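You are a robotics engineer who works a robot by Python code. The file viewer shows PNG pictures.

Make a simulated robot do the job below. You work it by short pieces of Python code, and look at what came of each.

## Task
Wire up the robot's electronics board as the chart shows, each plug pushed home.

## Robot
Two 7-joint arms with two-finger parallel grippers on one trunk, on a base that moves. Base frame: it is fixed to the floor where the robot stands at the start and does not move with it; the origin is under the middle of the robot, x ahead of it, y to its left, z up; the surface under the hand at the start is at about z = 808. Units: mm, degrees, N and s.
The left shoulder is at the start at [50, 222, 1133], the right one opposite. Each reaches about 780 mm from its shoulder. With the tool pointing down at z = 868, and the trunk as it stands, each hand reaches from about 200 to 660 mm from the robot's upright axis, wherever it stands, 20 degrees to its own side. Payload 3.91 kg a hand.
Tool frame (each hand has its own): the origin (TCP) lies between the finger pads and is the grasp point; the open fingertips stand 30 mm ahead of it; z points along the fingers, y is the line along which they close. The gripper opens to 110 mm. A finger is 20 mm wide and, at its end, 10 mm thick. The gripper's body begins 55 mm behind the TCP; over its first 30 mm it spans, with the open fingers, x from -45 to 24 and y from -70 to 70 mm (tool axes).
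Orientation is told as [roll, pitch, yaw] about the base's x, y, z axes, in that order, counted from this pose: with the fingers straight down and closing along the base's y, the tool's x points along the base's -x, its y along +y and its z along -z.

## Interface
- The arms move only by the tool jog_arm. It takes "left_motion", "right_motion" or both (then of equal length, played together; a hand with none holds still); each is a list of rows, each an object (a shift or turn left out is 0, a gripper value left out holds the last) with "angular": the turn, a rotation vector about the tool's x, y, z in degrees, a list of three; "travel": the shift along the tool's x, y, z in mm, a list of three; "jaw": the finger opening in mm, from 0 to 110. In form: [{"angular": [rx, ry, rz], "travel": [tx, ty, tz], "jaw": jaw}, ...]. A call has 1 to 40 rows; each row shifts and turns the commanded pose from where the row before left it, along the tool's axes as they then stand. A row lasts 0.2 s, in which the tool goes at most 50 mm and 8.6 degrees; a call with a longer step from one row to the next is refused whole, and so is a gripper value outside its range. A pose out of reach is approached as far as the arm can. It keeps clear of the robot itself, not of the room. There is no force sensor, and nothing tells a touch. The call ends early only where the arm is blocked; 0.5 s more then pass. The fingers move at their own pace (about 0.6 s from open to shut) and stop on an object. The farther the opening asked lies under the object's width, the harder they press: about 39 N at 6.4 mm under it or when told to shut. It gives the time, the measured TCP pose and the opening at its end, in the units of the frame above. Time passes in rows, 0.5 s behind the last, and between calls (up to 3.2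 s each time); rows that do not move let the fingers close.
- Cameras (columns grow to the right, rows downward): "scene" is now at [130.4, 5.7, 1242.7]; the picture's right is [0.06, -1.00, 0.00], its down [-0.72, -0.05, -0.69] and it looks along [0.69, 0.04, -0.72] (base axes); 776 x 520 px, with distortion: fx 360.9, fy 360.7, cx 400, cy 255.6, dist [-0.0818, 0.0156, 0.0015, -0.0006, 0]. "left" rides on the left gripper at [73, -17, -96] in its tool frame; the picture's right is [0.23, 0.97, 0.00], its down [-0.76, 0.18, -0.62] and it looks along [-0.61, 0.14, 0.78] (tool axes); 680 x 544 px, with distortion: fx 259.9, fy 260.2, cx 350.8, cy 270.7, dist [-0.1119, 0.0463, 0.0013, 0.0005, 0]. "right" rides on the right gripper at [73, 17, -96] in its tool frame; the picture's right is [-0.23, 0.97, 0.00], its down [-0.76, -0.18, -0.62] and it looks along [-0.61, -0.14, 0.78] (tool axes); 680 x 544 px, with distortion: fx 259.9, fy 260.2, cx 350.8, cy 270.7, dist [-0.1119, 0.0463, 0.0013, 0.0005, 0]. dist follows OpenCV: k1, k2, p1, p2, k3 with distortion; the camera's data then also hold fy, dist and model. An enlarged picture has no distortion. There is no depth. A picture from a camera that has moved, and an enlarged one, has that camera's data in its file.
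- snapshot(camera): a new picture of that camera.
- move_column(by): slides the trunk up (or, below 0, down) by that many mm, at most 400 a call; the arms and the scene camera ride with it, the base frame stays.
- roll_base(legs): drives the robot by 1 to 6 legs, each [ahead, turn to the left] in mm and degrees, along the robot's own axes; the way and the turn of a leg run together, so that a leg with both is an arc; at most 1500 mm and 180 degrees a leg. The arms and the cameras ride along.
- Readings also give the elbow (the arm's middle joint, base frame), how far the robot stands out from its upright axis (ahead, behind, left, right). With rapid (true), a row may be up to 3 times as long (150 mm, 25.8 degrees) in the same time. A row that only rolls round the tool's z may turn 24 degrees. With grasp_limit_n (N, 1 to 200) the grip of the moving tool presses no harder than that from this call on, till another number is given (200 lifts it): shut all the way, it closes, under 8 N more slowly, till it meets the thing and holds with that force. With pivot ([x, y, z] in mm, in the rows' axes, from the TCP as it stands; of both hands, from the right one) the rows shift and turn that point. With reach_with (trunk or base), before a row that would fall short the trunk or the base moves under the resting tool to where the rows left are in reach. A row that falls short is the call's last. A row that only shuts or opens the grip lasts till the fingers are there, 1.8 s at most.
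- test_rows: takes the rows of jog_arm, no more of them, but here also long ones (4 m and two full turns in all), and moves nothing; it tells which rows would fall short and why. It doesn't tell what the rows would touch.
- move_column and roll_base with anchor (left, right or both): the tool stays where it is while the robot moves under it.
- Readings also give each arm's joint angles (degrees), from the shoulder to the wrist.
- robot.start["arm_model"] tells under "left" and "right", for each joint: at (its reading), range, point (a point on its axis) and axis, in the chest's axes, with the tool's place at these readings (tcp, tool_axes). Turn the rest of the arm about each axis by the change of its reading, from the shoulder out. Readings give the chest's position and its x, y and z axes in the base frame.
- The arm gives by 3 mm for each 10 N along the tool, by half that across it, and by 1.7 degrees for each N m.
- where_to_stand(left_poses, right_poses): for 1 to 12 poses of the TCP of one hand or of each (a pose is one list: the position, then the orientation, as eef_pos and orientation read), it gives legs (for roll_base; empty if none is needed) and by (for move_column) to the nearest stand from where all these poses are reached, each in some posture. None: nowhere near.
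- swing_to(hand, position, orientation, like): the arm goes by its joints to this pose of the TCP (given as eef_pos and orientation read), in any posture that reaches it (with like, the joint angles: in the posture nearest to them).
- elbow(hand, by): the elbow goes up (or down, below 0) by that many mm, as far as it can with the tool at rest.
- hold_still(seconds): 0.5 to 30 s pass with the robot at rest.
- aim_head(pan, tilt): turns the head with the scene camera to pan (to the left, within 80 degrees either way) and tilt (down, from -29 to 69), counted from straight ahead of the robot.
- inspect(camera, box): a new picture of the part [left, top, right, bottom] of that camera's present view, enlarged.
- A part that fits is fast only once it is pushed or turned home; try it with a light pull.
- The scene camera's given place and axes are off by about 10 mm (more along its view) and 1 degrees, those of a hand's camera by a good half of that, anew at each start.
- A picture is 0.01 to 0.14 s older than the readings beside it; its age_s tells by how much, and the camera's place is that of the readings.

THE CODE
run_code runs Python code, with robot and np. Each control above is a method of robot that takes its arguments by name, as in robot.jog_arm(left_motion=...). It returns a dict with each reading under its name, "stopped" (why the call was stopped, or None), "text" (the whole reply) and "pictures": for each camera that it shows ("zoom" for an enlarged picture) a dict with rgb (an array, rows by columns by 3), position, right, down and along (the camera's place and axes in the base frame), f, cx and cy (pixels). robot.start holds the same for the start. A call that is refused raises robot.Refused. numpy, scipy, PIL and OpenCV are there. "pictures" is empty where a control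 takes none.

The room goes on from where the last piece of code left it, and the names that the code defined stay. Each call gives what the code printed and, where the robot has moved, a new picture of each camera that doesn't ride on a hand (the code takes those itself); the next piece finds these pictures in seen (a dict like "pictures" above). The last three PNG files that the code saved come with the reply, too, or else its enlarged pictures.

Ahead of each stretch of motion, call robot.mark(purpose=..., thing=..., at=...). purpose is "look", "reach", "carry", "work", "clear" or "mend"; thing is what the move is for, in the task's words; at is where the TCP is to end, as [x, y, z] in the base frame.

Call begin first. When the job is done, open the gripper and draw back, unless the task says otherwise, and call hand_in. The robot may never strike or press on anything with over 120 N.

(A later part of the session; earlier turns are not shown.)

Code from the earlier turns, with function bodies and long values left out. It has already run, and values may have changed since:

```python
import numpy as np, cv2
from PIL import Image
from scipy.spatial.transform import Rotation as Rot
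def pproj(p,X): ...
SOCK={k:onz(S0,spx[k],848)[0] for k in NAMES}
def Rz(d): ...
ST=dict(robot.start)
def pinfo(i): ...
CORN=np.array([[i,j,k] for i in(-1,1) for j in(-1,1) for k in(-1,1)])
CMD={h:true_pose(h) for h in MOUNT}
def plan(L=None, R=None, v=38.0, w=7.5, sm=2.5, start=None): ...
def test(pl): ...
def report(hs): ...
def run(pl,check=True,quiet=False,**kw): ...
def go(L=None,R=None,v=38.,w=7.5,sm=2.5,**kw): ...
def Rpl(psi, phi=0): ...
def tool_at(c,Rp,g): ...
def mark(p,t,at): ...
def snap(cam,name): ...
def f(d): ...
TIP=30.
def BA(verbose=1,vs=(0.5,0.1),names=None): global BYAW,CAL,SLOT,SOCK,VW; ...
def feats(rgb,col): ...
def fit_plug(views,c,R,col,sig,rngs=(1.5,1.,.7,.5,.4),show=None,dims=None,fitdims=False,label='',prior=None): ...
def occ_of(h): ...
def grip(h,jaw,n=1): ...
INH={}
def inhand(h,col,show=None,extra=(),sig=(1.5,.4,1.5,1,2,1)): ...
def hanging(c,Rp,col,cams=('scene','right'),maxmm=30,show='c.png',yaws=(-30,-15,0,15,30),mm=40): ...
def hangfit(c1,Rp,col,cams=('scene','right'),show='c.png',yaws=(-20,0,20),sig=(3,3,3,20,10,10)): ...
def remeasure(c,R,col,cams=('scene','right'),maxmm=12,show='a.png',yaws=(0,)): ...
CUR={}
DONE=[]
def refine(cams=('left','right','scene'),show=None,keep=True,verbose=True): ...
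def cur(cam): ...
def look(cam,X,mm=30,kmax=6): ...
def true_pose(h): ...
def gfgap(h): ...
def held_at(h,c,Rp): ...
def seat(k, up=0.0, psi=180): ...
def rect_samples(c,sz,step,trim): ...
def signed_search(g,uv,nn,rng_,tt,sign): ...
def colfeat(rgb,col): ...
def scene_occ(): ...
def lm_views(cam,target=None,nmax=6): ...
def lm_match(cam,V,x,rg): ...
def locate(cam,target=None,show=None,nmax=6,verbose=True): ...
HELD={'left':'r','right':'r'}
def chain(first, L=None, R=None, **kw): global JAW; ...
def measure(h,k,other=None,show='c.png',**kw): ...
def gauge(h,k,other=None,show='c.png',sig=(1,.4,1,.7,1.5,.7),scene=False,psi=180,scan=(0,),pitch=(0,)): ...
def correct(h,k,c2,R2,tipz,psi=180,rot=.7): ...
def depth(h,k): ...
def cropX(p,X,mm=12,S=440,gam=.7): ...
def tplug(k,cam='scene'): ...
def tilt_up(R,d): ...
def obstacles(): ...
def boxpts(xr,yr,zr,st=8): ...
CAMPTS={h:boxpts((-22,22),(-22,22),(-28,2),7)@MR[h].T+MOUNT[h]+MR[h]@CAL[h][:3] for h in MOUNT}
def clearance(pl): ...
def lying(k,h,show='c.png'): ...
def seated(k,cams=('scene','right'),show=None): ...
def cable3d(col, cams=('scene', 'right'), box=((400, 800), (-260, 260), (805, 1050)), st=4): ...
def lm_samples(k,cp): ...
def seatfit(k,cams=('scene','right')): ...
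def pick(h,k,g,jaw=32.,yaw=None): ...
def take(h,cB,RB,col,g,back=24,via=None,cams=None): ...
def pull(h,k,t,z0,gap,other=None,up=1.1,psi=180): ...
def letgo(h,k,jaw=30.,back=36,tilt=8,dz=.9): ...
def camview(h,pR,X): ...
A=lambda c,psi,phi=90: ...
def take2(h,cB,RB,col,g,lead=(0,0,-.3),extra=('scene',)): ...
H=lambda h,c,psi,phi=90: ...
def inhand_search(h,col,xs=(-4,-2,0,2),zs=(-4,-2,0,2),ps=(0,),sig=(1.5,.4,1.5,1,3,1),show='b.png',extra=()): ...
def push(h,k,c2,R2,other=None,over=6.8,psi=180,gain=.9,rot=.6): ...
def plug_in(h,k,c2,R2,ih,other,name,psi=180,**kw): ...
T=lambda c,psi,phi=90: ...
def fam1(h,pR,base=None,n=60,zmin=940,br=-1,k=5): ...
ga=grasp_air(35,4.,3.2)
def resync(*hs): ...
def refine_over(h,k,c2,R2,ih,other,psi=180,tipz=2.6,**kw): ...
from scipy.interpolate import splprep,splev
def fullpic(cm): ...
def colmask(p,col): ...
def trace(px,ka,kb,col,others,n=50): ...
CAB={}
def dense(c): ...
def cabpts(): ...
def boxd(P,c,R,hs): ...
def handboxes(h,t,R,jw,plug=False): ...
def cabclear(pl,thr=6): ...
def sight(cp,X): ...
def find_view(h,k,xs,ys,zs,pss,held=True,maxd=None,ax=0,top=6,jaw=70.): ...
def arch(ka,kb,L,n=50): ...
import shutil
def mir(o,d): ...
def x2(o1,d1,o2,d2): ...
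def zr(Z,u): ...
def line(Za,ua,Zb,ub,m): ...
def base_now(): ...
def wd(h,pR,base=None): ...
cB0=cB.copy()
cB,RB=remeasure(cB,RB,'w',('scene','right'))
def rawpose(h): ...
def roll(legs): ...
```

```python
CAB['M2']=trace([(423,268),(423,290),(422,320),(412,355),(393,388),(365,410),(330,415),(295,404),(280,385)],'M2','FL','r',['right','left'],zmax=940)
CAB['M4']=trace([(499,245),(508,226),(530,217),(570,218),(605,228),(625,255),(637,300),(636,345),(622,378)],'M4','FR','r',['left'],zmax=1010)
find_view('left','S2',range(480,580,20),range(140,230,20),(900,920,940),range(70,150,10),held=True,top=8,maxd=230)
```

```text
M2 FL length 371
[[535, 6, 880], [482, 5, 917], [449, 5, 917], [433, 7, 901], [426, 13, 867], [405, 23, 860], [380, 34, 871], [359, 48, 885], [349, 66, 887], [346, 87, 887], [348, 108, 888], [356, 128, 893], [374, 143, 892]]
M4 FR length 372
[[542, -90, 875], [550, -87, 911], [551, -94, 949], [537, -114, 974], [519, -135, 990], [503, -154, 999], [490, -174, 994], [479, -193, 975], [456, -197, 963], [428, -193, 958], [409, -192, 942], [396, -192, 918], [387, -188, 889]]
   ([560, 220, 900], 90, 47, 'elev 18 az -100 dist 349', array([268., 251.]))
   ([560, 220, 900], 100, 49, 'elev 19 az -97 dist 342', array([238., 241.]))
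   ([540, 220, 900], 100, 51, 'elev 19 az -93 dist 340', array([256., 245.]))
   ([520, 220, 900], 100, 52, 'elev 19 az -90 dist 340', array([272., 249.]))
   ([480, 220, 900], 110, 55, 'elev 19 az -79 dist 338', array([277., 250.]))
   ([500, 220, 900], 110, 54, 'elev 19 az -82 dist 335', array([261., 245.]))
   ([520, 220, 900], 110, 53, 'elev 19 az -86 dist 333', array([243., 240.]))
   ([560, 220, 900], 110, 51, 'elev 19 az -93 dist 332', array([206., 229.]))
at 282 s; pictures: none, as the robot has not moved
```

```python
def poly(P,n=50):
    P=np.array(P,float);return np.array(splev(np.linspace(0,1,n),splprep(P.T,s=0,k=2)[0])).T
CAB['M2']=poly([[540,6,876],[530,6,895],[502,7,910],[462,6,917],[438,8,915],[418,13,907],[397,21,899],[379,31,891],[363,45,885],[351,63,885],[347,86,885],[350,109,885],[360,130,887],[380,148,885]])
Rw=[H('right',[498,58,990],255),H('right',[482,50,950],200),H('right',[478,45,905],181),H('right',SOCK['S2']+[-2,17,40],180),held_at('right',*seat('S2',12.6))]
Lw=[H('left',[500,150,1200],102),H('left',[515,190,1040],105),H('left',[520,200,945],105),H('left',[520,202,922],105),H('left',[520,202,912],105)]
pl=plan(Lw,Rw,v=[34,38,32,18,9],sm=2.5);clearance(pl);cabclear(pl,6);print(test(pl),[round(wd('left',w)) for w in Lw])
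pl2={'right':[held_at('right',*seat('S2',0))+(17,)]};cabclear(pl2);clearance(pl2)
cv=camview('left',Lw[-1],SOCK['S2']+[0,0,8]);print(cv)
def handgap(pl):
    o=[]
    for a,b in zip(pl['left'],pl['right']):
        A=handboxes('left',*a,'left' in HELD);B=handboxes('right',*b,'right' in HELD)
        P=np.vstack([c+(np.array(np.meshgrid(*[[-1,-.33,.33,1]]*3)).reshape(3,-1).T*hs)@Q.T for nm,c,Q,hs in A]);o.append(min(boxd(P,*x[1:]).min() for x in B))
    print(' hands',round(min(o)),'at row',int(np.argmin(o))+1)
handgap(pl)
```

```text
clear left 22 {'finger': (58.7, 22, [500, 208, 903]), 'body': (116.5, 22, [449, 247, 964]), 'cam': (124.8, 22, [449, 314, 947])}
 clear right 22 {'finger': (13.3, 22, [481, 3, 859]), 'body': (63.8, 22, [448, -19, 926]), 'cam': (56.8, 22, [347, 13, 895])}
 cables left 22 {}
 cables right 22 {('finger', 'M2'): (-7.8, 22, [447, 7, 917]), ('rail', 'M2'): (0.4, 22, [435, 9, 914])}
every row is in reach [415, 364, 362, 364, 365]
 cables right 1 {('finger', 'M2'): (-2.9, 1, [454, 6, 917]), ('rail', 'M2'): (-9.6, 1, [436, 8, 914]), ('cam', 'M2'): (0.4, 1, [355, 56, 885])}
 clear right 1 {'finger': (3.5, 1, [483, 40, 842]), 'body': (53.5, 1, [456, -19, 919]), 'cam': (44.9, 1, [347, 13, 882])}
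('uv', array([262., 233.]), 'blocked', False, 'elev 22 az -87 dist 323', 'cam', array([473., 321., 966.]))
 hands 91 at row 14
at 282 s; pictures: scene
```

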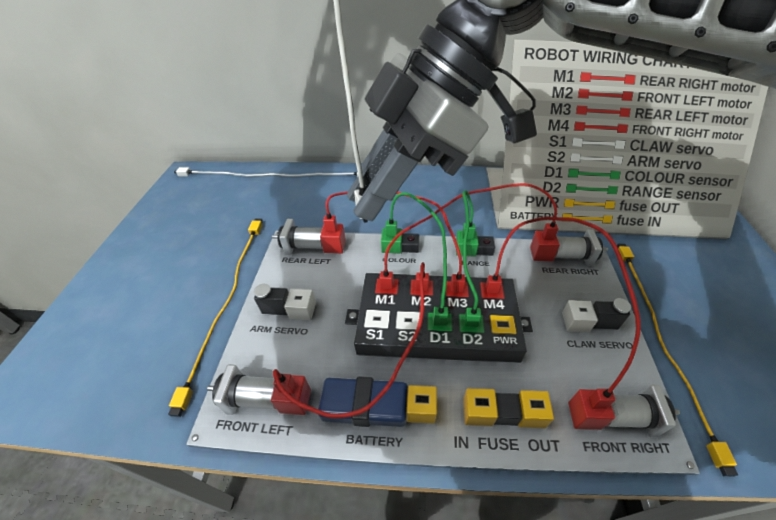

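```python
mark('carry','white plug to S2',Rw[-1][0]);run(pl)
c2,R2,ih=measure('right','S2','left',scan=(-3,-1.5,0,1.5),sig=(1.2,.7,1.2,1.,2,1.));snap('right','a.png');snap('left','b.png');
```

```text
rows 22 t 287.6 chest z 1136.6
 left: cmd [515.22 221.44 932.33] err [2.15 3.19 2.72] rot [0.7  0.17 0.42] eef-err [2.78 4.66 3.07] gap 15.7 q [ 88  71 -96 111 108 -55 -43] elb [ 258  496 1129]
 right: cmd [474.4   21.99 883.78] err [2.15 1.06 1.26] rot [ 0.38 -0.02  0.37] eef-err [1.6  1.11 0.42] gap 15.6 q [ 104    2 -121  115   56  -72  123] elb [ 430 -214 1196]
 S2: tip-socket [0.83 1.46 4.85] tilt [-0.26  0.64  1.24] gap under body 13.75 | moved in hand [ 0.11 -0.18  0.06] sd [0.05 0.1  0.08 0.53 0.25 0.35] inl 0.93 n 91
  in hand [ 1.88 -0.26 23.93] err [1.12 1.14 1.26]
at 288 s; pictures: scene, c.png, a.png, b.png
```

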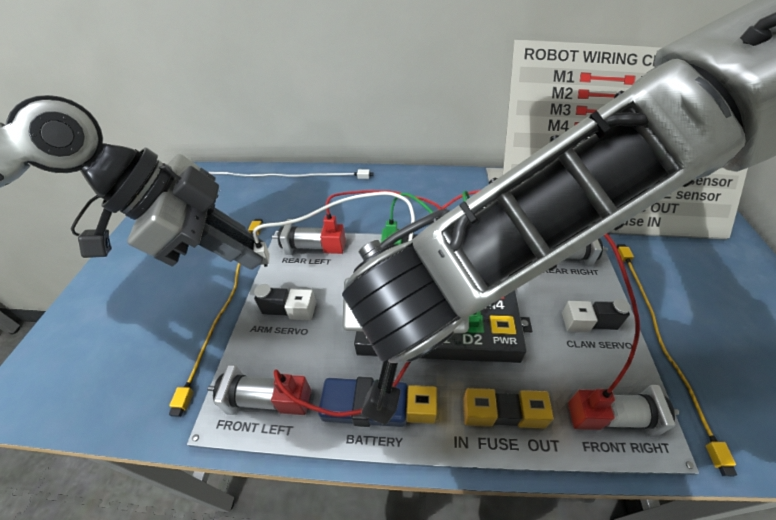

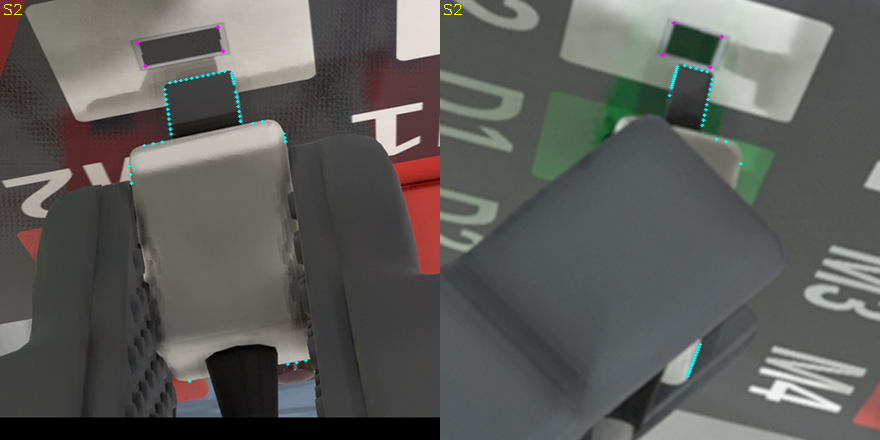

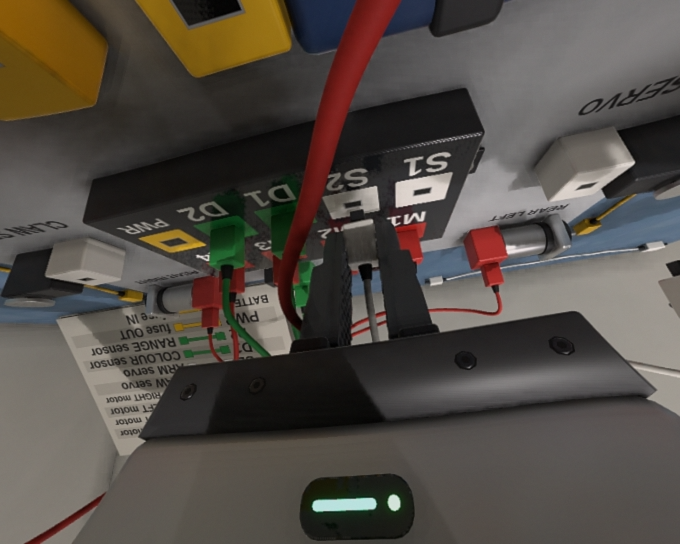

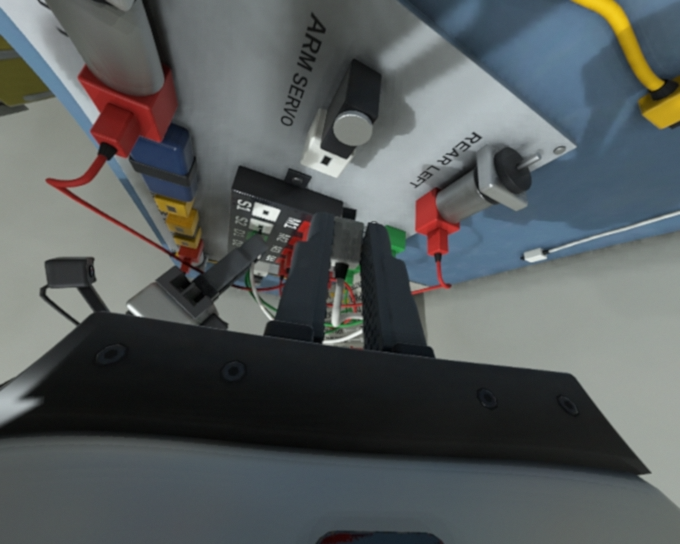

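```python
c2,R2,ih=refine_over('right','S2',c2,R2,ih,'left',sig=(.7,.4,.5,.5,1,.5))
tip=c2+R2[:,0]*20.9-SOCK['S2'];shutil.copy('c.png','a.png')
if np.linalg.norm(tip[:2])<.9:pr_=plug_in('right','S2',c2,R2,ih,'left','white plug into S2')
```

```text
S2: tip-socket [ 0.09 -0.31  3.08] tilt [-0.27  0.04  0.49] gap under body 11.98 | moved in hand [ 0.04 -0.04 -0.  ] sd [0.05 0.09 0.08 0.39 0.26 0.29] inl 0.88 n 89
  in hand [ 1.9  -0.23 23.97] err [1.16 0.91 1.78]
  gf (np.float64(2.42), np.float64(3.2))
  entered [ 0.19 -0.21 -3.46]
  pressed: tip [ 0.26 -0.2  -9.33] gap -0.43 err [0.43 0.81 8.81]
  pulled: tip [ 0.19 -0.22 -9.29] gap -0.39 (was -0.43)
 S2: tip-socket [ 0.13 -0.19 -9.27] tilt [-0.16  0.24  0.14] gap under body -0.37 | moved in hand [-0.02 -0.03  0.11] sd [0.14 0.12 0.26 0.64 1.3  0.53] inl 1.0 n 22
  in hand [ 1.98 -0.19 23.89] err [1.62 0.76 0.45]
  moved by pull 0.04
at 292 s; pictures: scene, a.png, c.png
```

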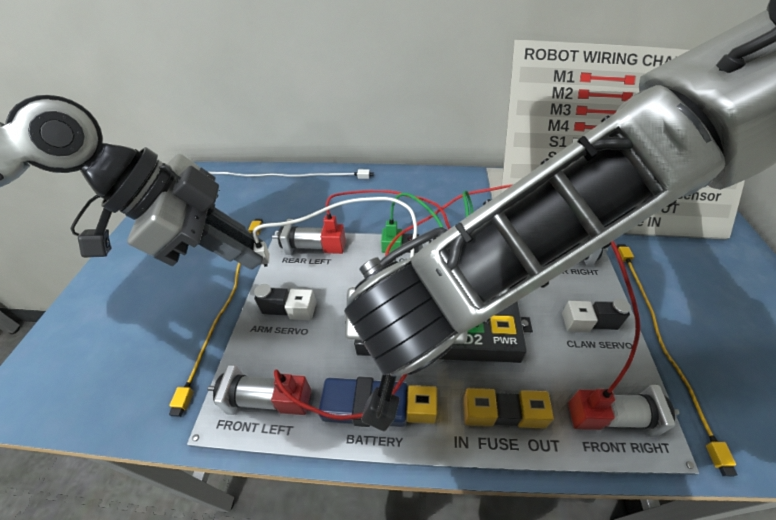

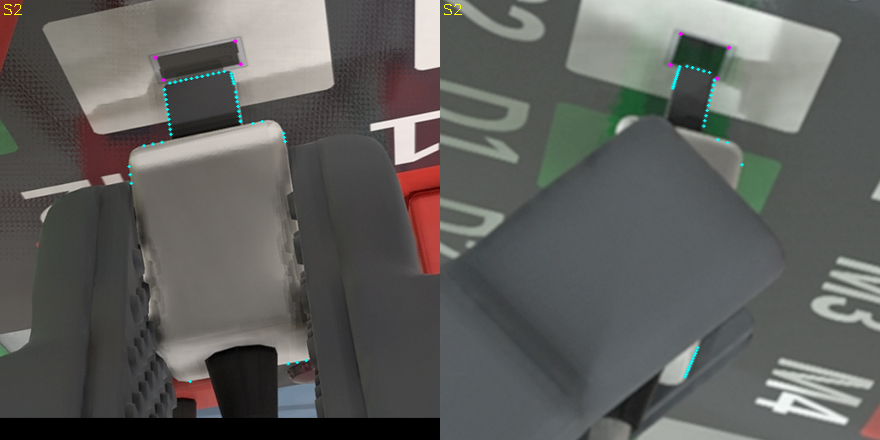

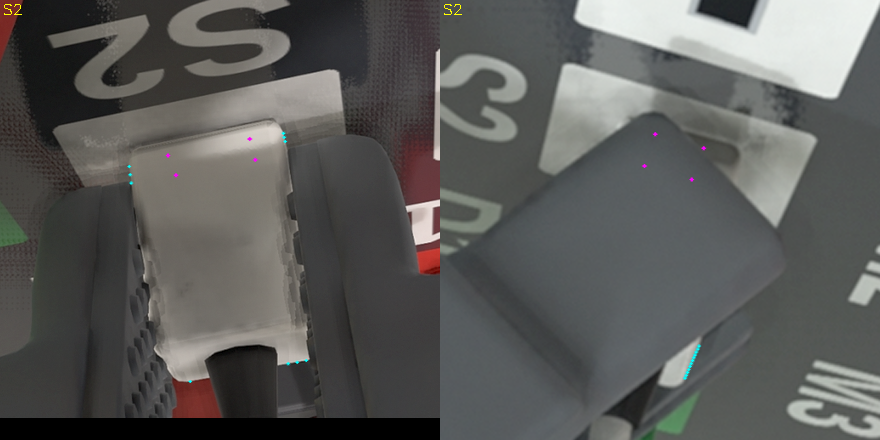

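```python
locate('scene',verbose=False);locate('left',verbose=False);print(INH['left'][0])
ih,i=inhand('left','w','a.png',extra=('scene',),sig=(1.5,.5,1.5,1,2,1));print(ih[0],pinfo(i));ihL=ih
CAB['S2']=arch('S2','ARM',354);print(CAB['S2'][:,2].max())
find_view('right','ARM',range(420,600,20),range(-110,20,25),(1000,1030,1060),range(230,300,10),held=False,top=8,jaw=55.)
print(obstacles())
```

```text
60., 225.]))
   ([440, -110, 1000], 250, 16, 'elev 27 az 72 dist 472', array([389., 219.]))
   ([580, -110, 1000], 280, 13, 'elev 27 az 101 dist 471', array([383., 220.]))
   ([460, -110, 1000], 250, 17, 'elev 27 az 75 dist 467', array([399., 215.]))
   ([480, -110, 1000], 270, 12, 'elev 27 az 84 dist 467', array([354., 224.]))
   ([540, -110, 1000], 280, 26, 'elev 27 az 95 dist 467', array([360., 223.]))
[((326, 700), (-300, 265), 805.0), ((458, 562), (-124, 86), np.float64(838.4481726453658)), ((np.float64(533.9150839043868), np.float64(546.9150839043868)), (np.float64(45.10895680087187), np.float64(62.10895680087187)), np.float64(862.4481726453658)), ((np.float64(536.4150839043868), np.float64(544.4150839043868)), (np.float64(49.60895680087187), np.float64(57.60895680087187)), np.float64(872.4481726453658)), ((np.float64(533.9598486448907), np.float64(546.9598486448907)), (np.float64(-2.8456375795969153), np.float64(14.154362420403086)), np.float64(862.4481726453658)), ((np.float64(536.4598486448907), np.float64(544.4598486448907)), (np.float64(1.6543624204030847), np.float64(9.654362420403086)), np.float64(872.4481726453658)), ((np.float64(534.0080409207158), np.float64(547.0080409207158)), (np.float64(-50.81507838716762), np.float64(-33.81507838716762)), np.float64(862.4481726453658)), ((np.float64(536.5080409207158), np.float64(544.5080409207158)), (np.float64(-46.31507838716762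), np.float64(-38.31507838716762)), np.float64(872.4481726453658)), ((np.float64(534.0401724847937), np.float64(547.0401724847937)), (np.float64(-98.74216811904178), np.float64(-81.74216811904178)), np.float64(862.4481726453658)), ((np.float64(536.5401724847937), np.float64(544.5401724847937)), (np.float64(-94.24216811904178), np.float64(-86.24216811904178)), np.float64(872.4481726453658)), ((np.float64(480.0194416715442), np.float64(493.0194416715442)), (np.float64(-26.938717516580304), np.float64(-9.938717516580304)), np.float64(862.4481726453658)), ((np.float64(482.5194416715442), np.float64(490.5194416715442)), (np.float64(-22.438717516580304), np.float64(-14.438717516580304)), np.float64(872.4481726453658)), ((np.float64(480.0722270793285), np.float64(493.0722270793285)), (np.float64(-66.9127987149036), np.float64(-49.91279871490361)), np.float64(862.4481726453658)), ((np.float64(482.5722270793285), np.float64(490.5722270793285)), (np.float64(-62.41279871490361), np.float64(-54.41279871490361)), np.float64(872.4481726453658)), ((np.float64(369.4289262597536), np.float64(401.4289262597536)), (np.float64(133.3766086021076), np.float64(165.3766086021076)), np.float64(846.4174682452467)), ((np.float64(365.4289262597536), np.float64(405.4289262597536)), (np.float64(149.3766086021076), np.float64(254.3766086021076)), np.float64(846.4174682452467)), ((np.float64(359.4289262597536), np.float64(411.4289262597536)), (np.float64(215.3766086021076), np.float64(233.3766086021076)), np.float64(854.4174682452467)), ((np.float64(378.9289262597536), np.float64(391.9289262597536)), (np.float64(140.8766086021076), np.float64(157.8766086021076)), np.float64(870.4174682452467)), ((np.float64(381.4289262597536), np.float64(389.4289262597536)), (np.float64(145.3766086021076), np.float64(153.3766086021076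)), np.float64(880.4174682452467)), ((np.float64(369.6183914689994), np.float64(401.6183914689994)), (np.float64(-14.556432560465797), np.float64(17.443567439534203)), np.float64(838.4580349199276)), ((np.float64(363.6183914689994), np.float64(407.6183914689994)), (np.float64(1.4435674395342035), np.float64(123.4435674395342)), np.float64(840.4580349199276)), ((np.float64(369.7031247164472), np.float64(401.7031247164472)), (np.float64(-79.5056209470692), np.float64(-47.505620947069204)), np.float64(838.4642236125845)), ((np.float64(369.7667648839157), np.float64(401.7667648839157)), (np.float64(-139.43644510421797), np.float64(-107.43644510421798)), np.float64(838.4642236125845)), ((np.float64(369.85085481727504), np.float64(401.85085481727504)), (np.float64(-202.38438776935732), np.float64(-170.38438776935732)), np.float64(846.4174682452467)), ((np.float64(365.85085481727504), np.float64(405.85085481727504)), (np.float64(-291.3843877693573), np.float64(-186.38438776935732)), np.float64(846.4174682452467)), ((np.float64(359.85085481727504), np.float64(411.85085481727504)), (np.float64(-270.3843877693573), np.float64(-252.38438776935732)), np.float64(854.4174682452467)), ((np.float64(379.35085481727504), np.float64(392.35085481727504)), (np.float64(-194.88438776935732), np.float64(-177.88438776935732)), np.float64(870.4174682452467)), ((np.float64(381.85085481727504), np.float64(389.85085481727504)), (np.float64(-190.38438776935732), np.float64(-182.38438776935732)), np.float64(880.4174682452467)), ((np.float64(625.1327713244498), np.float64(657.1327713244498)), (np.float64(133.68029061810478), np.float64(165.68029061810478)), np.float64(846.4174682452467)), ((np.float64(621.1327713244498), np.float64(661.1327713244498)), (np.float64(149.68029061810478), np.float64(254.68029061810478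)), np.float64(846.4174682452467)), ((np.float64(615.1327713244498), np.float64(667.1327713244498)), (np.float64(215.68029061810478), np.float64(233.68029061810478)), np.float64(854.4174682452467)), ((np.float64(634.6327713244498), np.float64(647.6327713244498)), (np.float64(141.18029061810478), np.float64(158.18029061810478)), np.float64(870.4174682452467)), ((np.float64(637.1327713244498), np.float64(645.1327713244498)), (np.float64(145.68029061810478), np.float64(153.68029061810478)), np.float64(880.4174682452467)), ((np.float64(630.2997838034669), np.float64(662.2997838034669)), (np.float64(39.73430654157797), np.float64(71.73430654157798)), np.float64(836.37021915079)), ((np.float64(639.7997838034669), np.float64(652.7997838034669)), (np.float64(47.23430654157797), np.float64(64.23430654157798)), np.float64(860.37021915079)), ((np.float64(642.2997838034669), np.float64(650.2997838034669)), (np.float64(51.73430654157797), np.float64(59.73430654157797)), np.float64(870.37021915079)), ((np.float64(630.457020280165), np.float64(662.457020280165)), (np.float64(-80.16852396077573), np.float64(-48.16852396077573)), np.float64(836.37021915079)), ((np.float64(639.957020280165), np.float64(652.957020280165)), (np.float64(-72.66852396077573), np.float64(-55.66852396077573)), np.float64(860.37021915079)), ((np.float64(642.457020280165), np.float64(650.457020280165)), (np.float64(-68.16852396077573), np.float64(-60.16852396077573)), np.float64(870.37021915079)), ((np.float64(625.5804886026102), np.float64(657.5804886026102)), (np.float64(-202.01017869490212), np.float64(-170.01017869490212)), np.float64(846.4174682452467)), ((np.float64(621.5804886026102), np.float64(661.5804886026102)), (np.float64(-291.01017869490215), np.float64(-186.01017869490212)), np.float64(846.4174682452467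)), ((np.float64(615.5804886026102), np.float64(667.5804886026102)), (np.float64(-270.01017869490215), np.float64(-252.01017869490212)), np.float64(854.4174682452467)), ((np.float64(635.0804886026102), np.float64(648.0804886026102)), (np.float64(-194.51017869490212), np.float64(-177.51017869490212)), np.float64(870.4174682452467)), ((np.float64(637.5804886026102), np.float64(645.5804886026102)), (np.float64(-190.01017869490212), np.float64(-182.01017869490212)), np.float64(880.4174682452467)), ((np.float64(497.18418681270816), np.float64(529.1841868127082)), (np.float64(155.50216505892098), np.float64(187.50216505892098)), np.float64(838.4270079978166)), ((np.float64(500.18418681270816), np.float64(526.1841868127082)), (np.float64(171.50216505892098), np.float64(235.50216505892098)), np.float64(844.4270079978166)), ((np.float64(497.63640014378325), np.float64(529.6364001437832)), (np.float64(-224.15866548940275), np.float64(-192.15866548940275)), np.float64(838.4270079978166)), ((np.float64(500.63640014378325), np.float64(526.6364001437832)), (np.float64(-272.1586654894028), np.float64(-208.15866548940275)), np.float64(844.4270079978166))]
at 292 s; pictures: a.png
```

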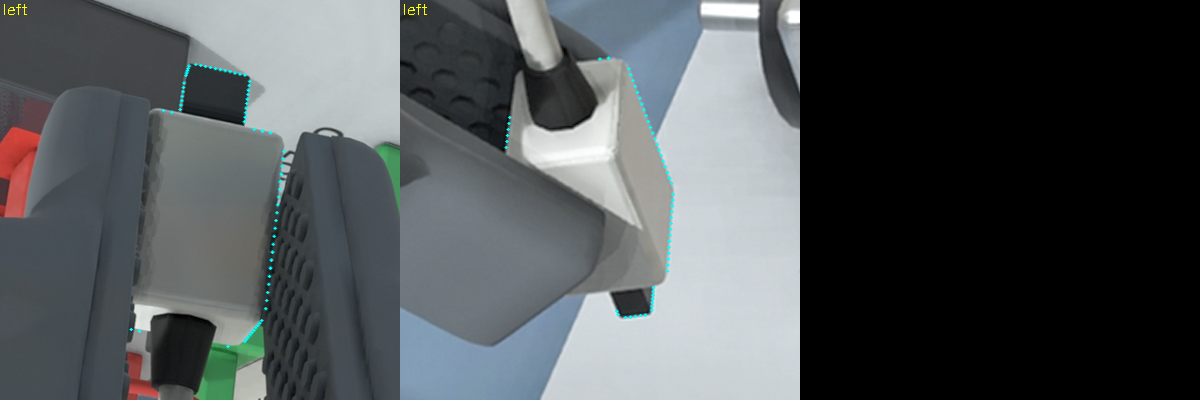

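```python
print(INH['left'][0],ihL[0])
ims=[]
X=SOCK['ARM']+[0,25,0]
for cm in('scene','left'):
    p=look(cm,X,42);im=p['rgb'].copy()
    for z,col in((834,(255,0,0)),(838.4,(0,255,0))):
        for P in[[SOCK['ARM'][0]+dx,SOCK['ARM'][1]+16+dy,z] for dx in(-13,13) for dy in np.arange(0,48,4)]:
            u=pproj(p,np.array(P,float))[0];cv2.circle(im,(int(u[0]),int(u[1])),2,col,-1)
    for a in np.arange(0,360,15):
        u=pproj(p,np.array([SOCK['ARM'][0]+11*np.cos(np.radians(a)),SOCK['ARM'][1]+48+11*np.sin(np.radians(a)),844.4]))[0];cv2.circle(im,(int(u[0]),int(u[1])),2,(0,255,255),-1)
    ims.append(cv2.resize(im,(int(im.shape[1]*544/im.shape[0]),544)))
Image.fromarray(np.hstack(ims)).save('a.png')
```

```text
[-4.97 -0.67 28.09] [-5.6  -0.28 29.35]
at 292 s; pictures: a.png
```

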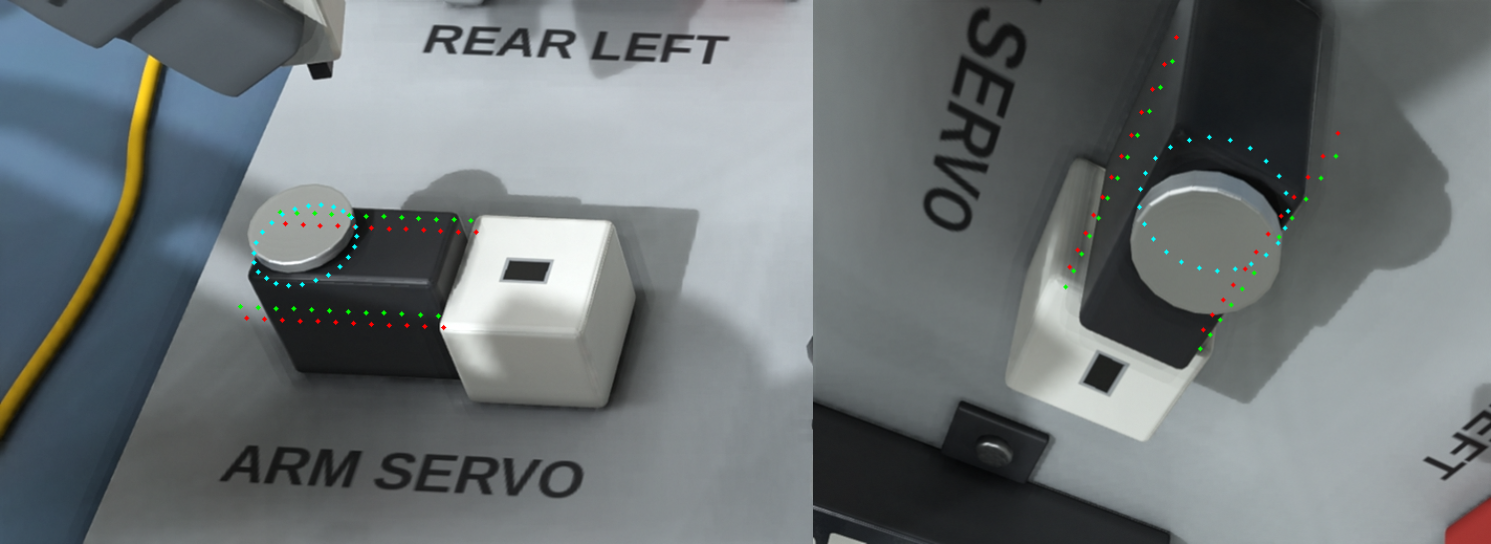

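```python
ps_=[look(cm,SOCK['ARM']+[0,17,4],17) for cm in('scene','left')];ims=[]
for p in ps_:
    im=(255*(p['rgb']/255.)**.6).astype(np.uint8)
    for z,col in((844.4,(0,255,0)),):
        for P in[[SOCK['ARM'][0]+dx,SOCK['ARM'][1]+16+dy,z] for dx in(-10,10) for dy in np.arange(0,30,2)]+[[SOCK['ARM'][0]+dx,SOCK['ARM'][1]+16,z] for dx in range(-10,11,2)]+[[SOCK['ARM'][0]+dx,SOCK['ARM'][1]+16,z_] for dx in(-10,10) for z_ in(838.4,840.4,842.4)]:
            u=pproj(p,np.array(P,float))[0];cv2.circle(im,(int(u[0]),int(u[1])),2,col,-1)
    ims.append(cv2.resize(im,(int(im.shape[1]*544/im.shape[0]),544)))
Image.fromarray(np.hstack(ims)).save('a.png')
sv=INH['left'];INH['left']=ihL;print(gfgap('left'));INH['left']=sv;print(SOCK['ARM'],SOCK['CLAW'],SOCK['BAT'])
```

```text
(np.float64(2.48), np.float64(12.38))
[513.18 171.5  838.43] [ 513.64 -208.16  838.43] [385.62   1.44 838.46]
at 292 s; pictures: a.png
```

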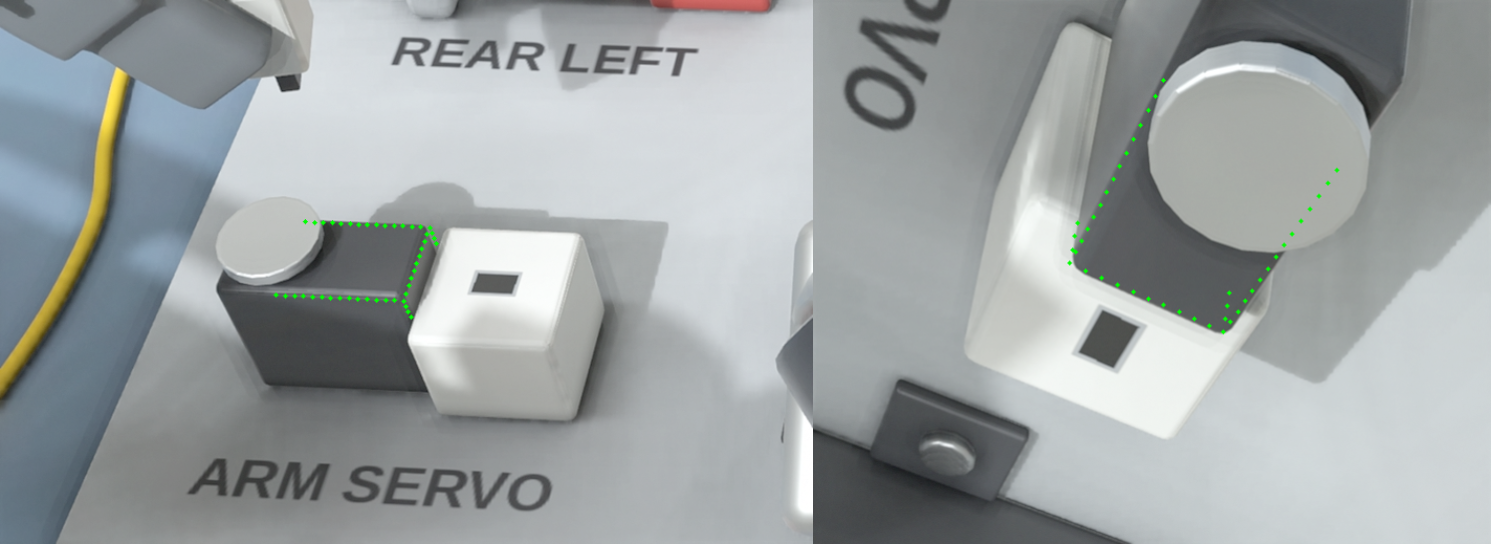

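```python
INH['left']=(.35*INH['left'][0]+.65*ihL[0],ihL[1])
S=fullpic('scene');Lp=fullpic('left')
z_=look('scene',SOCK['FL']+[-10,-10,40],40);z2_=look('left',SOCK['FL']+[-10,-10,40],40);ims=[]
for p in(z_,z2_):
    im=p['rgb'].copy()
    for P in dense(CAB['M2'][-14:]):
        u=pproj(p,P)[0];cv2.circle(im,(int(u[0]),int(u[1])),2,(0,255,255),-1)
    ims.append(cv2.resize(im,(int(im.shape[1]*544/im.shape[0]),544)))
Image.fromarray(np.hstack(ims)).save('a.png')
for up in(12.6,4.6):
    t,R=held_at('left',*seat('ARM',up));W=CAMPTS['left']@R.T+t;print(up,W.min(0),W.max(0),W[W[:,2].argmin()]);cabclear({'left':[(t,R,17)]},15)
vw=tool_at([455,-70,1045],Rpl(256,90),ga)+(55.,);cv=camview('right',vw,SOCK['ARM']+[0,0,8]);print(cv,sight(cv[-1],SOCK['ARM']+[0,0,8]),wd('right',vw))
```

```text
12.6 [348.85 125.64 891.59] [397.4  180.87 947.52] [377.2  173.12 891.59]
 cables left 1 {('finger', 'S2'): (6.0, 1, [513, 171, 874]), ('box', 'S2'): (7.4, 1, [509, 148, 976]), ('cam', 'M2'): (8.2, 1, [379, 147, 885]), ('plug', 'S2'): (-3.5, 1, [513, 171, 874])}
4.6 [348.85 125.64 883.59] [397.4  180.87 939.52] [377.2  173.12 883.59]
 cables left 1 {('finger', 'S2'): (8.0, 1, [513, 171, 874]), ('box', 'S2'): (7.4, 1, [510, 151, 970]), ('cam', 'M2'): (0.6, 1, [379, 147, 885]), ('plug', 'S2'): (4.5, 1, [513, 171, 874])}
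('uv', array([368., 189.]), 'blocked', False, 'elev 34 az 75 dist 458', 'cam', array([ 412., -196., 1100.])) 17.415651154885538 301.2133879042435
at 292 s; pictures: a.png
```

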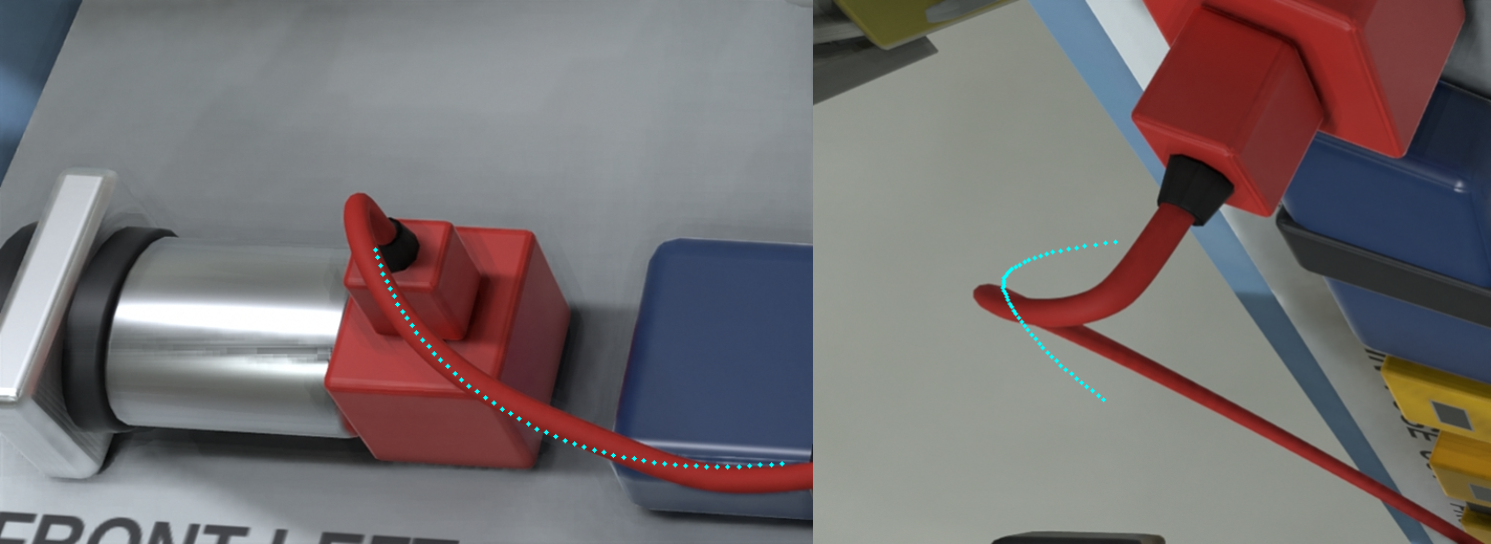

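```python
CAB['M2']=poly([[540,6,876],[530,6,895],[502,7,910],[462,6,917],[438,8,915],[418,13,907],[397,21,899],[379,31,893],[361,45,889],[346,63,889],[341,86,892],[346,109,898],[358,130,903],[376,146,900],[385,149,880]])
t,R=CMD['right'];t=t-[0,0,1.2];op=[(t,R,25.),(t,R,25.)];bk=(t-R[:,2]*38+[0,2,12],tilt_up(R,5),25.)
Rw=[bk,tool_at([455,15,975],Rpl(192,82),ga)+(34.,),tool_at([470,-65,1055],Rpl(255,90),ga)+(50.,),None]
Lw=[None,H('left',[522,192,912],62),H('left',[517,174,897],6),held_at('left',*seat('ARM',12.4,0))]
HELD.pop('right',None)
pl=chain({'right':op},Lw,Rw,v=[22,32,34,10],sm=2.5);clearance(pl);cabclear(pl,10);handgap(pl);print(test(pl))
for up in(4.6,0):cabclear({'left':[held_at('left',*seat('ARM',up,0))+(17,)]},15)
fam1('left',Lw[-1],k=3)
```

```text
clear right 25 {'finger': (1.7, 1, [482, 43, 840]), 'body': (52.9, 2, [453, -20, 916]), 'cam': (42.6, 2, [346, 15, 879])}
 clear left 25 {'finger': (10.0, 25, [525, 190, 854]), 'body': (65.1, 25, [599, 148, 933]), 'cam': (20.0, 25, [649, 170, 891])}
 cables right 25 {('finger', 'M2'): (-5.6, 5, [456, 6, 917]), ('finger', 'S2'): (9.8, 2, [486, 22, 871]), ('rail', 'M2'): (-10.9, 2, [434, 9, 914]), ('box', 'S2'): (5.9, 1, [489, 38, 961]), ('cam', 'M2'): (-4.5, 2, [351, 55, 889])}
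 cables left 25 {('plug', 'S2'): (-7.9, 23, [513, 171, 874]), ('finger', 'S2'): (1.4, 18, [513, 170, 903])}
 hands 118 at row 1
every row is in reach
 cables left 1 {('finger', 'S2'): (8.1, 1, [513, 171, 874]), ('plug', 'S2'): (4.5, 1, [513, 171, 874])}
 cables left 1 {('finger', 'S2'): (9.9, 1, [513, 171, 874]), ('box', 'S2'): (14.7, 1, [510, 154, 963]), ('plug', 'S2'): (9.1, 1, [513, 171, 874])}
    l m3 [  75   26  -82   65  101 -112 -137] elb [ 317  337 1067]
    l m3 [  75   26  -82   65  101 -112 -137] elb [ 317  337 1067]
    l m10 [ 102   17 -137   65  142  -88 -152] elb [ 335  297 1182]
at 292 s; pictures: scene
```

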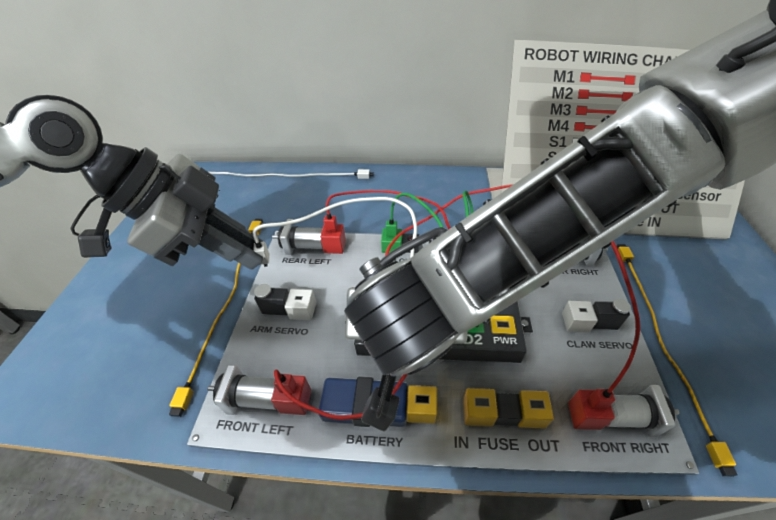

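```python
w=held_at('left',*seat('ARM',12.6,0));Lw[-1]=(w[0]-[1.2,1.8,1.2],w[1])
pl=chain({'right':op},Lw,Rw,v=[22,32,34,10],sm=2.5);DONE.append('S2')
mark('carry','white plug to the arm servo',Lw[-1][0]);run(pl)
locate('scene','ARM',verbose=False)
c2,R2,ih=measure('left','ARM','right',scene=True,scan=(-1.5,0,1.5),sig=(1.2,.7,1.2,1.,2,1.),psi=0);snap('right','a.png');snap('left','b.png');
```

```text
rows 25 t 297.1 chest z 1133.0
 right: cmd [ 466.63  -77.57 1076.51] err [ 0.78  0.04 -0.91] rot [ 0.2   0.25 -0.01] eef-err [ 1.57 -1.33  0.69] gap 49.7 q [113  52 -95 122 112 -59  -7] elb [ 325 -443 1209]
 left: cmd [533.05 169.71 882.35] err [1.16 2.2  1.37] rot [ 0.44 -0.17  0.31] eef-err [2.25 3.69 3.05] gap 15.7 q [  84   26  -99   65  112 -105 -139] elb [ 412  334 1101]
 ARM: tip-socket [-0.63  1.38  3.96] tilt [0.22 0.17 0.67] gap under body 12.86 | moved in hand [ 0.44 -0.21 -0.49] sd [0.04 0.04 0.06 0.48 0.26 0.18] inl 0.89 n 184
  in hand [-5.53 -0.22 29.55] err [1.09 3.28 1.92]
at 297 s; pictures: scene, c.png, a.png, b.png
```

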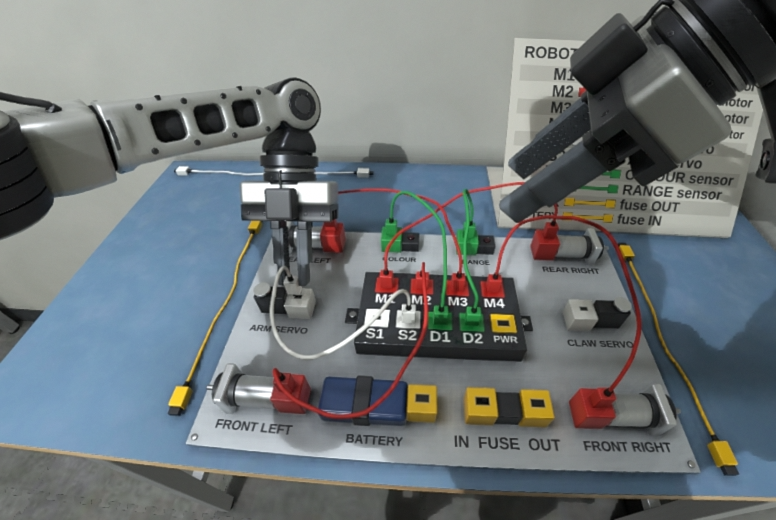

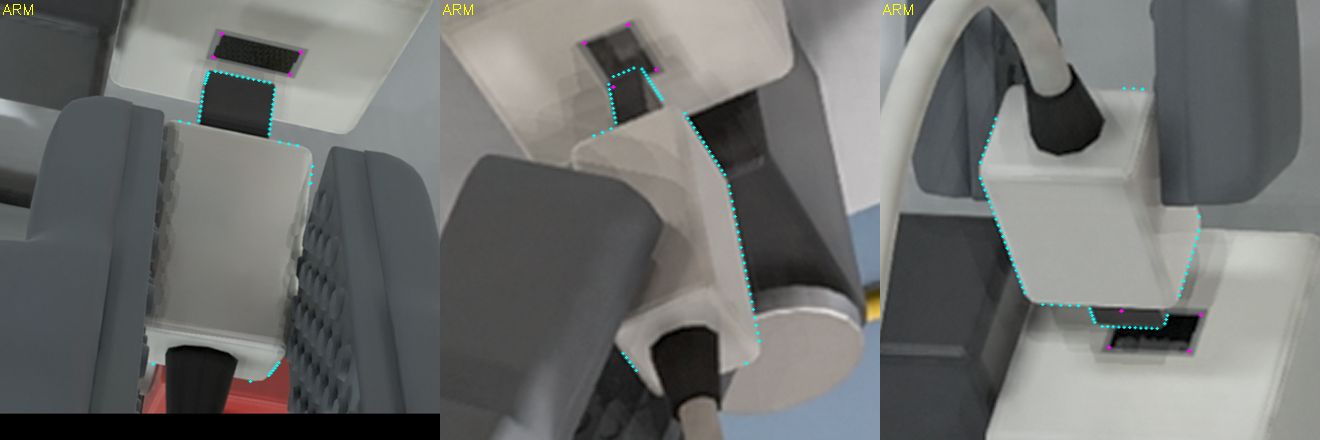

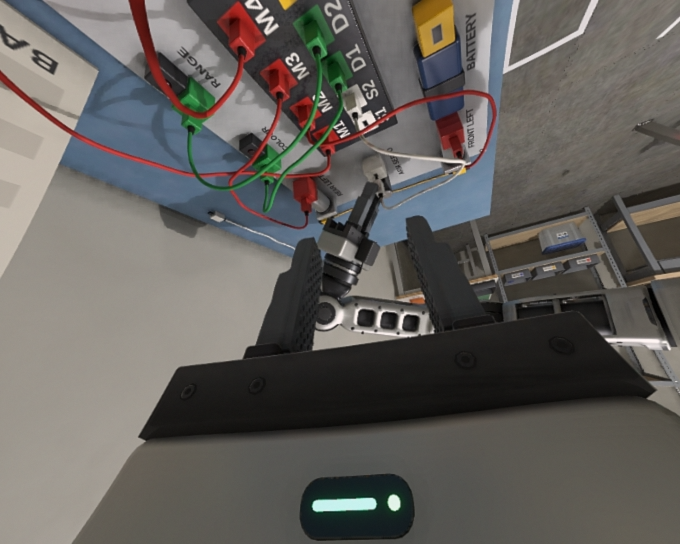

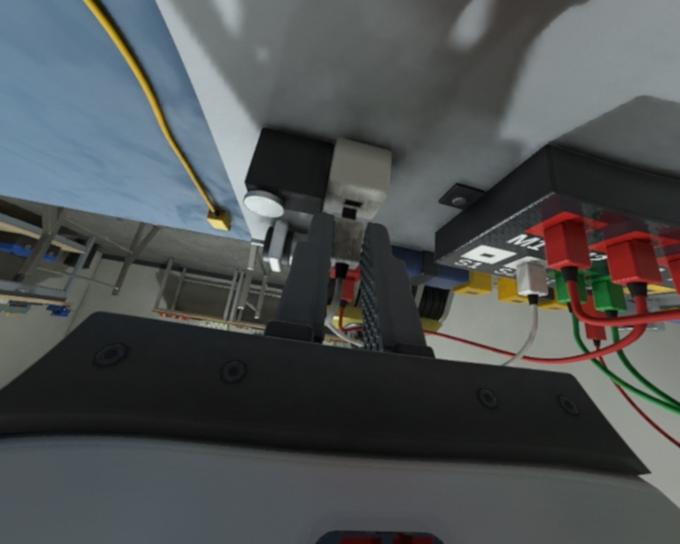

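```python
INH['left']=ih;print(gfgap('left'));mark('work','white plug into the arm servo',CMD['left'][0]-[0,0,13])
w=correct('left','ARM',c2,R2,2.4,0,rot=.8);go([w],None,v=5,sm=1,quiet=True)
locate('scene','ARM',verbose=False)
c2,R2,ih=measure('left','ARM','right',scene=True,sig=(.7,.4,.5,.5,1,.5),psi=0,show='a.png');INH['left']=ih;e_free=true_pose('left')[0]-CMD['left'][0]
tip=c2+R2[:,0]*20.9-SOCK['ARM']
if np.linalg.norm(tip[:2])<.9:
    t,R=correct('left','ARM',c2,R2,0.,0,.6);z0=t[2];tA,RA=t,R
    run({'left':[(np.r_[t[:2],z],R,5.) for z in(z0+.9,z0-1.5,z0-4,z0-6.5)]},check=False,quiet=True)
    d,gap=depth('left','ARM');print('entered',d,'lag',true_pose('left')[0]-CMD['left'][0]-e_free)
    locate('scene','ARM',verbose=False);o=measure('left','ARM','right',scene=True,sig=(.7,.4,.5,.5,1,.5),psi=0)
```

```text
(np.float64(2.74), np.float64(12.47))
 ARM: tip-socket [-0.5   0.31  2.87] tilt [0.16 0.13 0.25] gap under body 11.77 | moved in hand [-0.02  0.    0.01] sd [0.04 0.04 0.06 0.37 0.26 0.17] inl 0.89 n 184
  in hand [-5.53 -0.22 29.53] err [0.68 3.51 2.33]
entered [ 0.03  0.21 -3.48] lag [0.23 0.23 2.91]
 ARM: tip-socket [-0.    0.14 -3.53] tilt [ 0.09 -0.01  0.36] gap under body 5.37 | moved in hand [ 0.06 -0.01 -0.08] sd [0.06 0.05 0.06 0.39 0.38 0.23] inl 0.92 n 117
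  in hand [-5.56 -0.21 29.62] err [0.84 3.68 5.26]
at 299 s; pictures: scene, a.png, c.png
```

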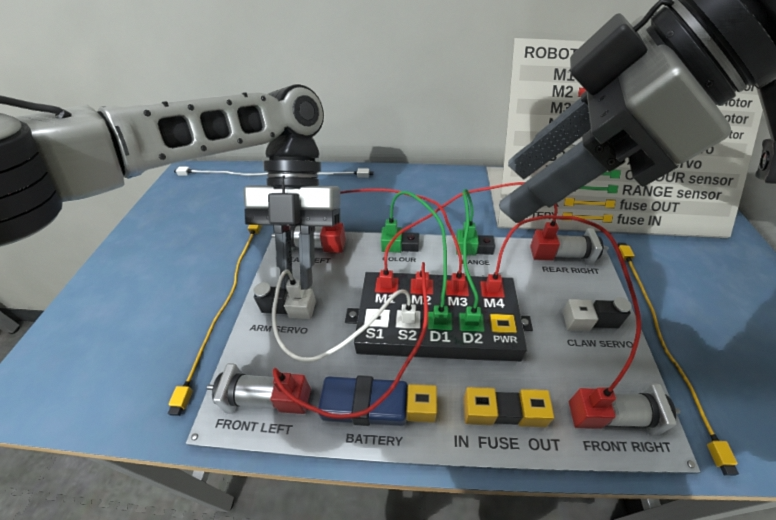

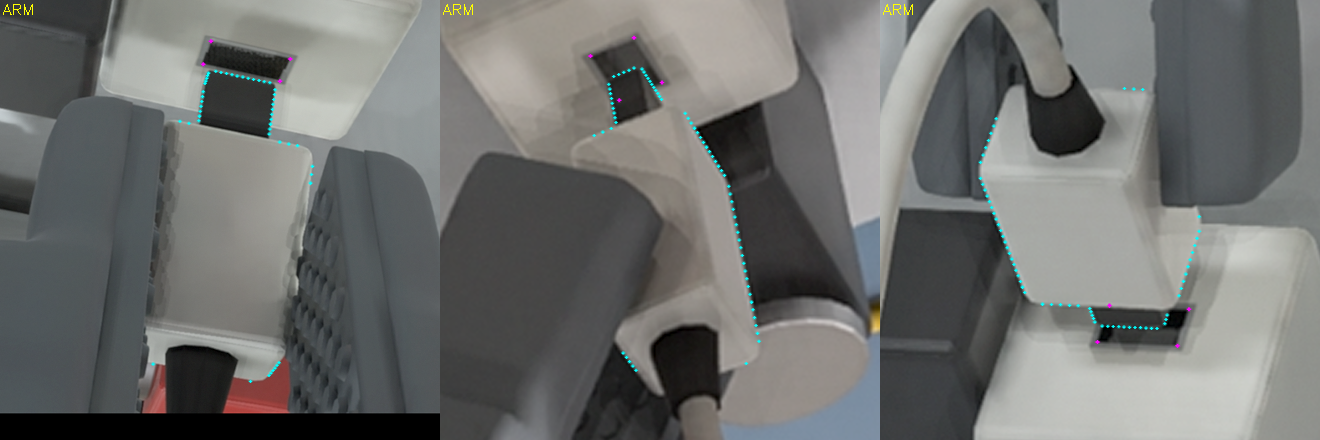

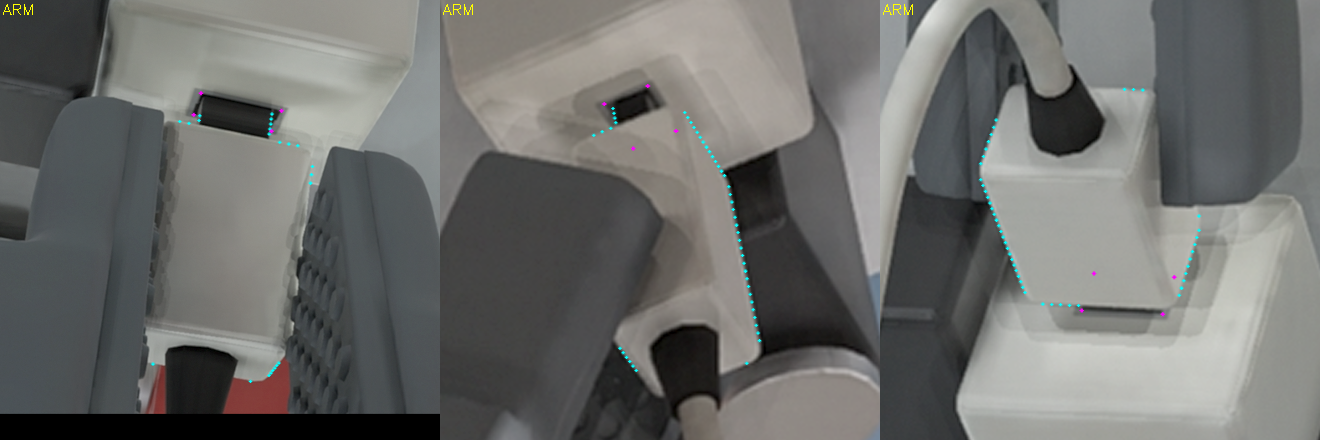

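```python
for cm in('scene','left','right'):locate(cm,'ARM',verbose=False)
t,R=true_pose('left');ims=[]
def drawbox(im,p,c,Q,hs,col):
    C=c+(CORN*hs)@Q.T;U=pproj(p,C)
    for i in range(8):
        for j in range(i):
            if np.sum(CORN[i]!=CORN[j])==1:cv2.line(im,tuple(int(v) for v in U[i]),tuple(int(v) for v in U[j]),col,1,cv2.LINE_AA)
for cm in('left','scene','right'):
    p=look(cm,SOCK['ARM']+[6,8,12],24);im=(255*(p['rgb']/255.)**.6).astype(np.uint8)
    for s in(-1,1):drawbox(im,p,t+R@[0,s*(7.85+5),TIP-10],R,np.array([10,5,10.]),(0,255,255))
    drawbox(im,p,SOCK['ARM']+[0,16+20,4],np.eye(3),np.array([10,20,4.]),(0,255,0))
    ims.append(cv2.resize(im,(int(im.shape[1]*544/im.shape[0]),544)))
Image.fromarray(np.hstack(ims[:2])).save('a.png');Image.fromarray(ims[2]).save('b.png');print(TIP,depth('left','ARM'))
```

```text
30.0 (array([-0.05,  0.17, -3.47]), np.float64(5.4334092472847715))
at 299 s; pictures: a.png, b.png
```

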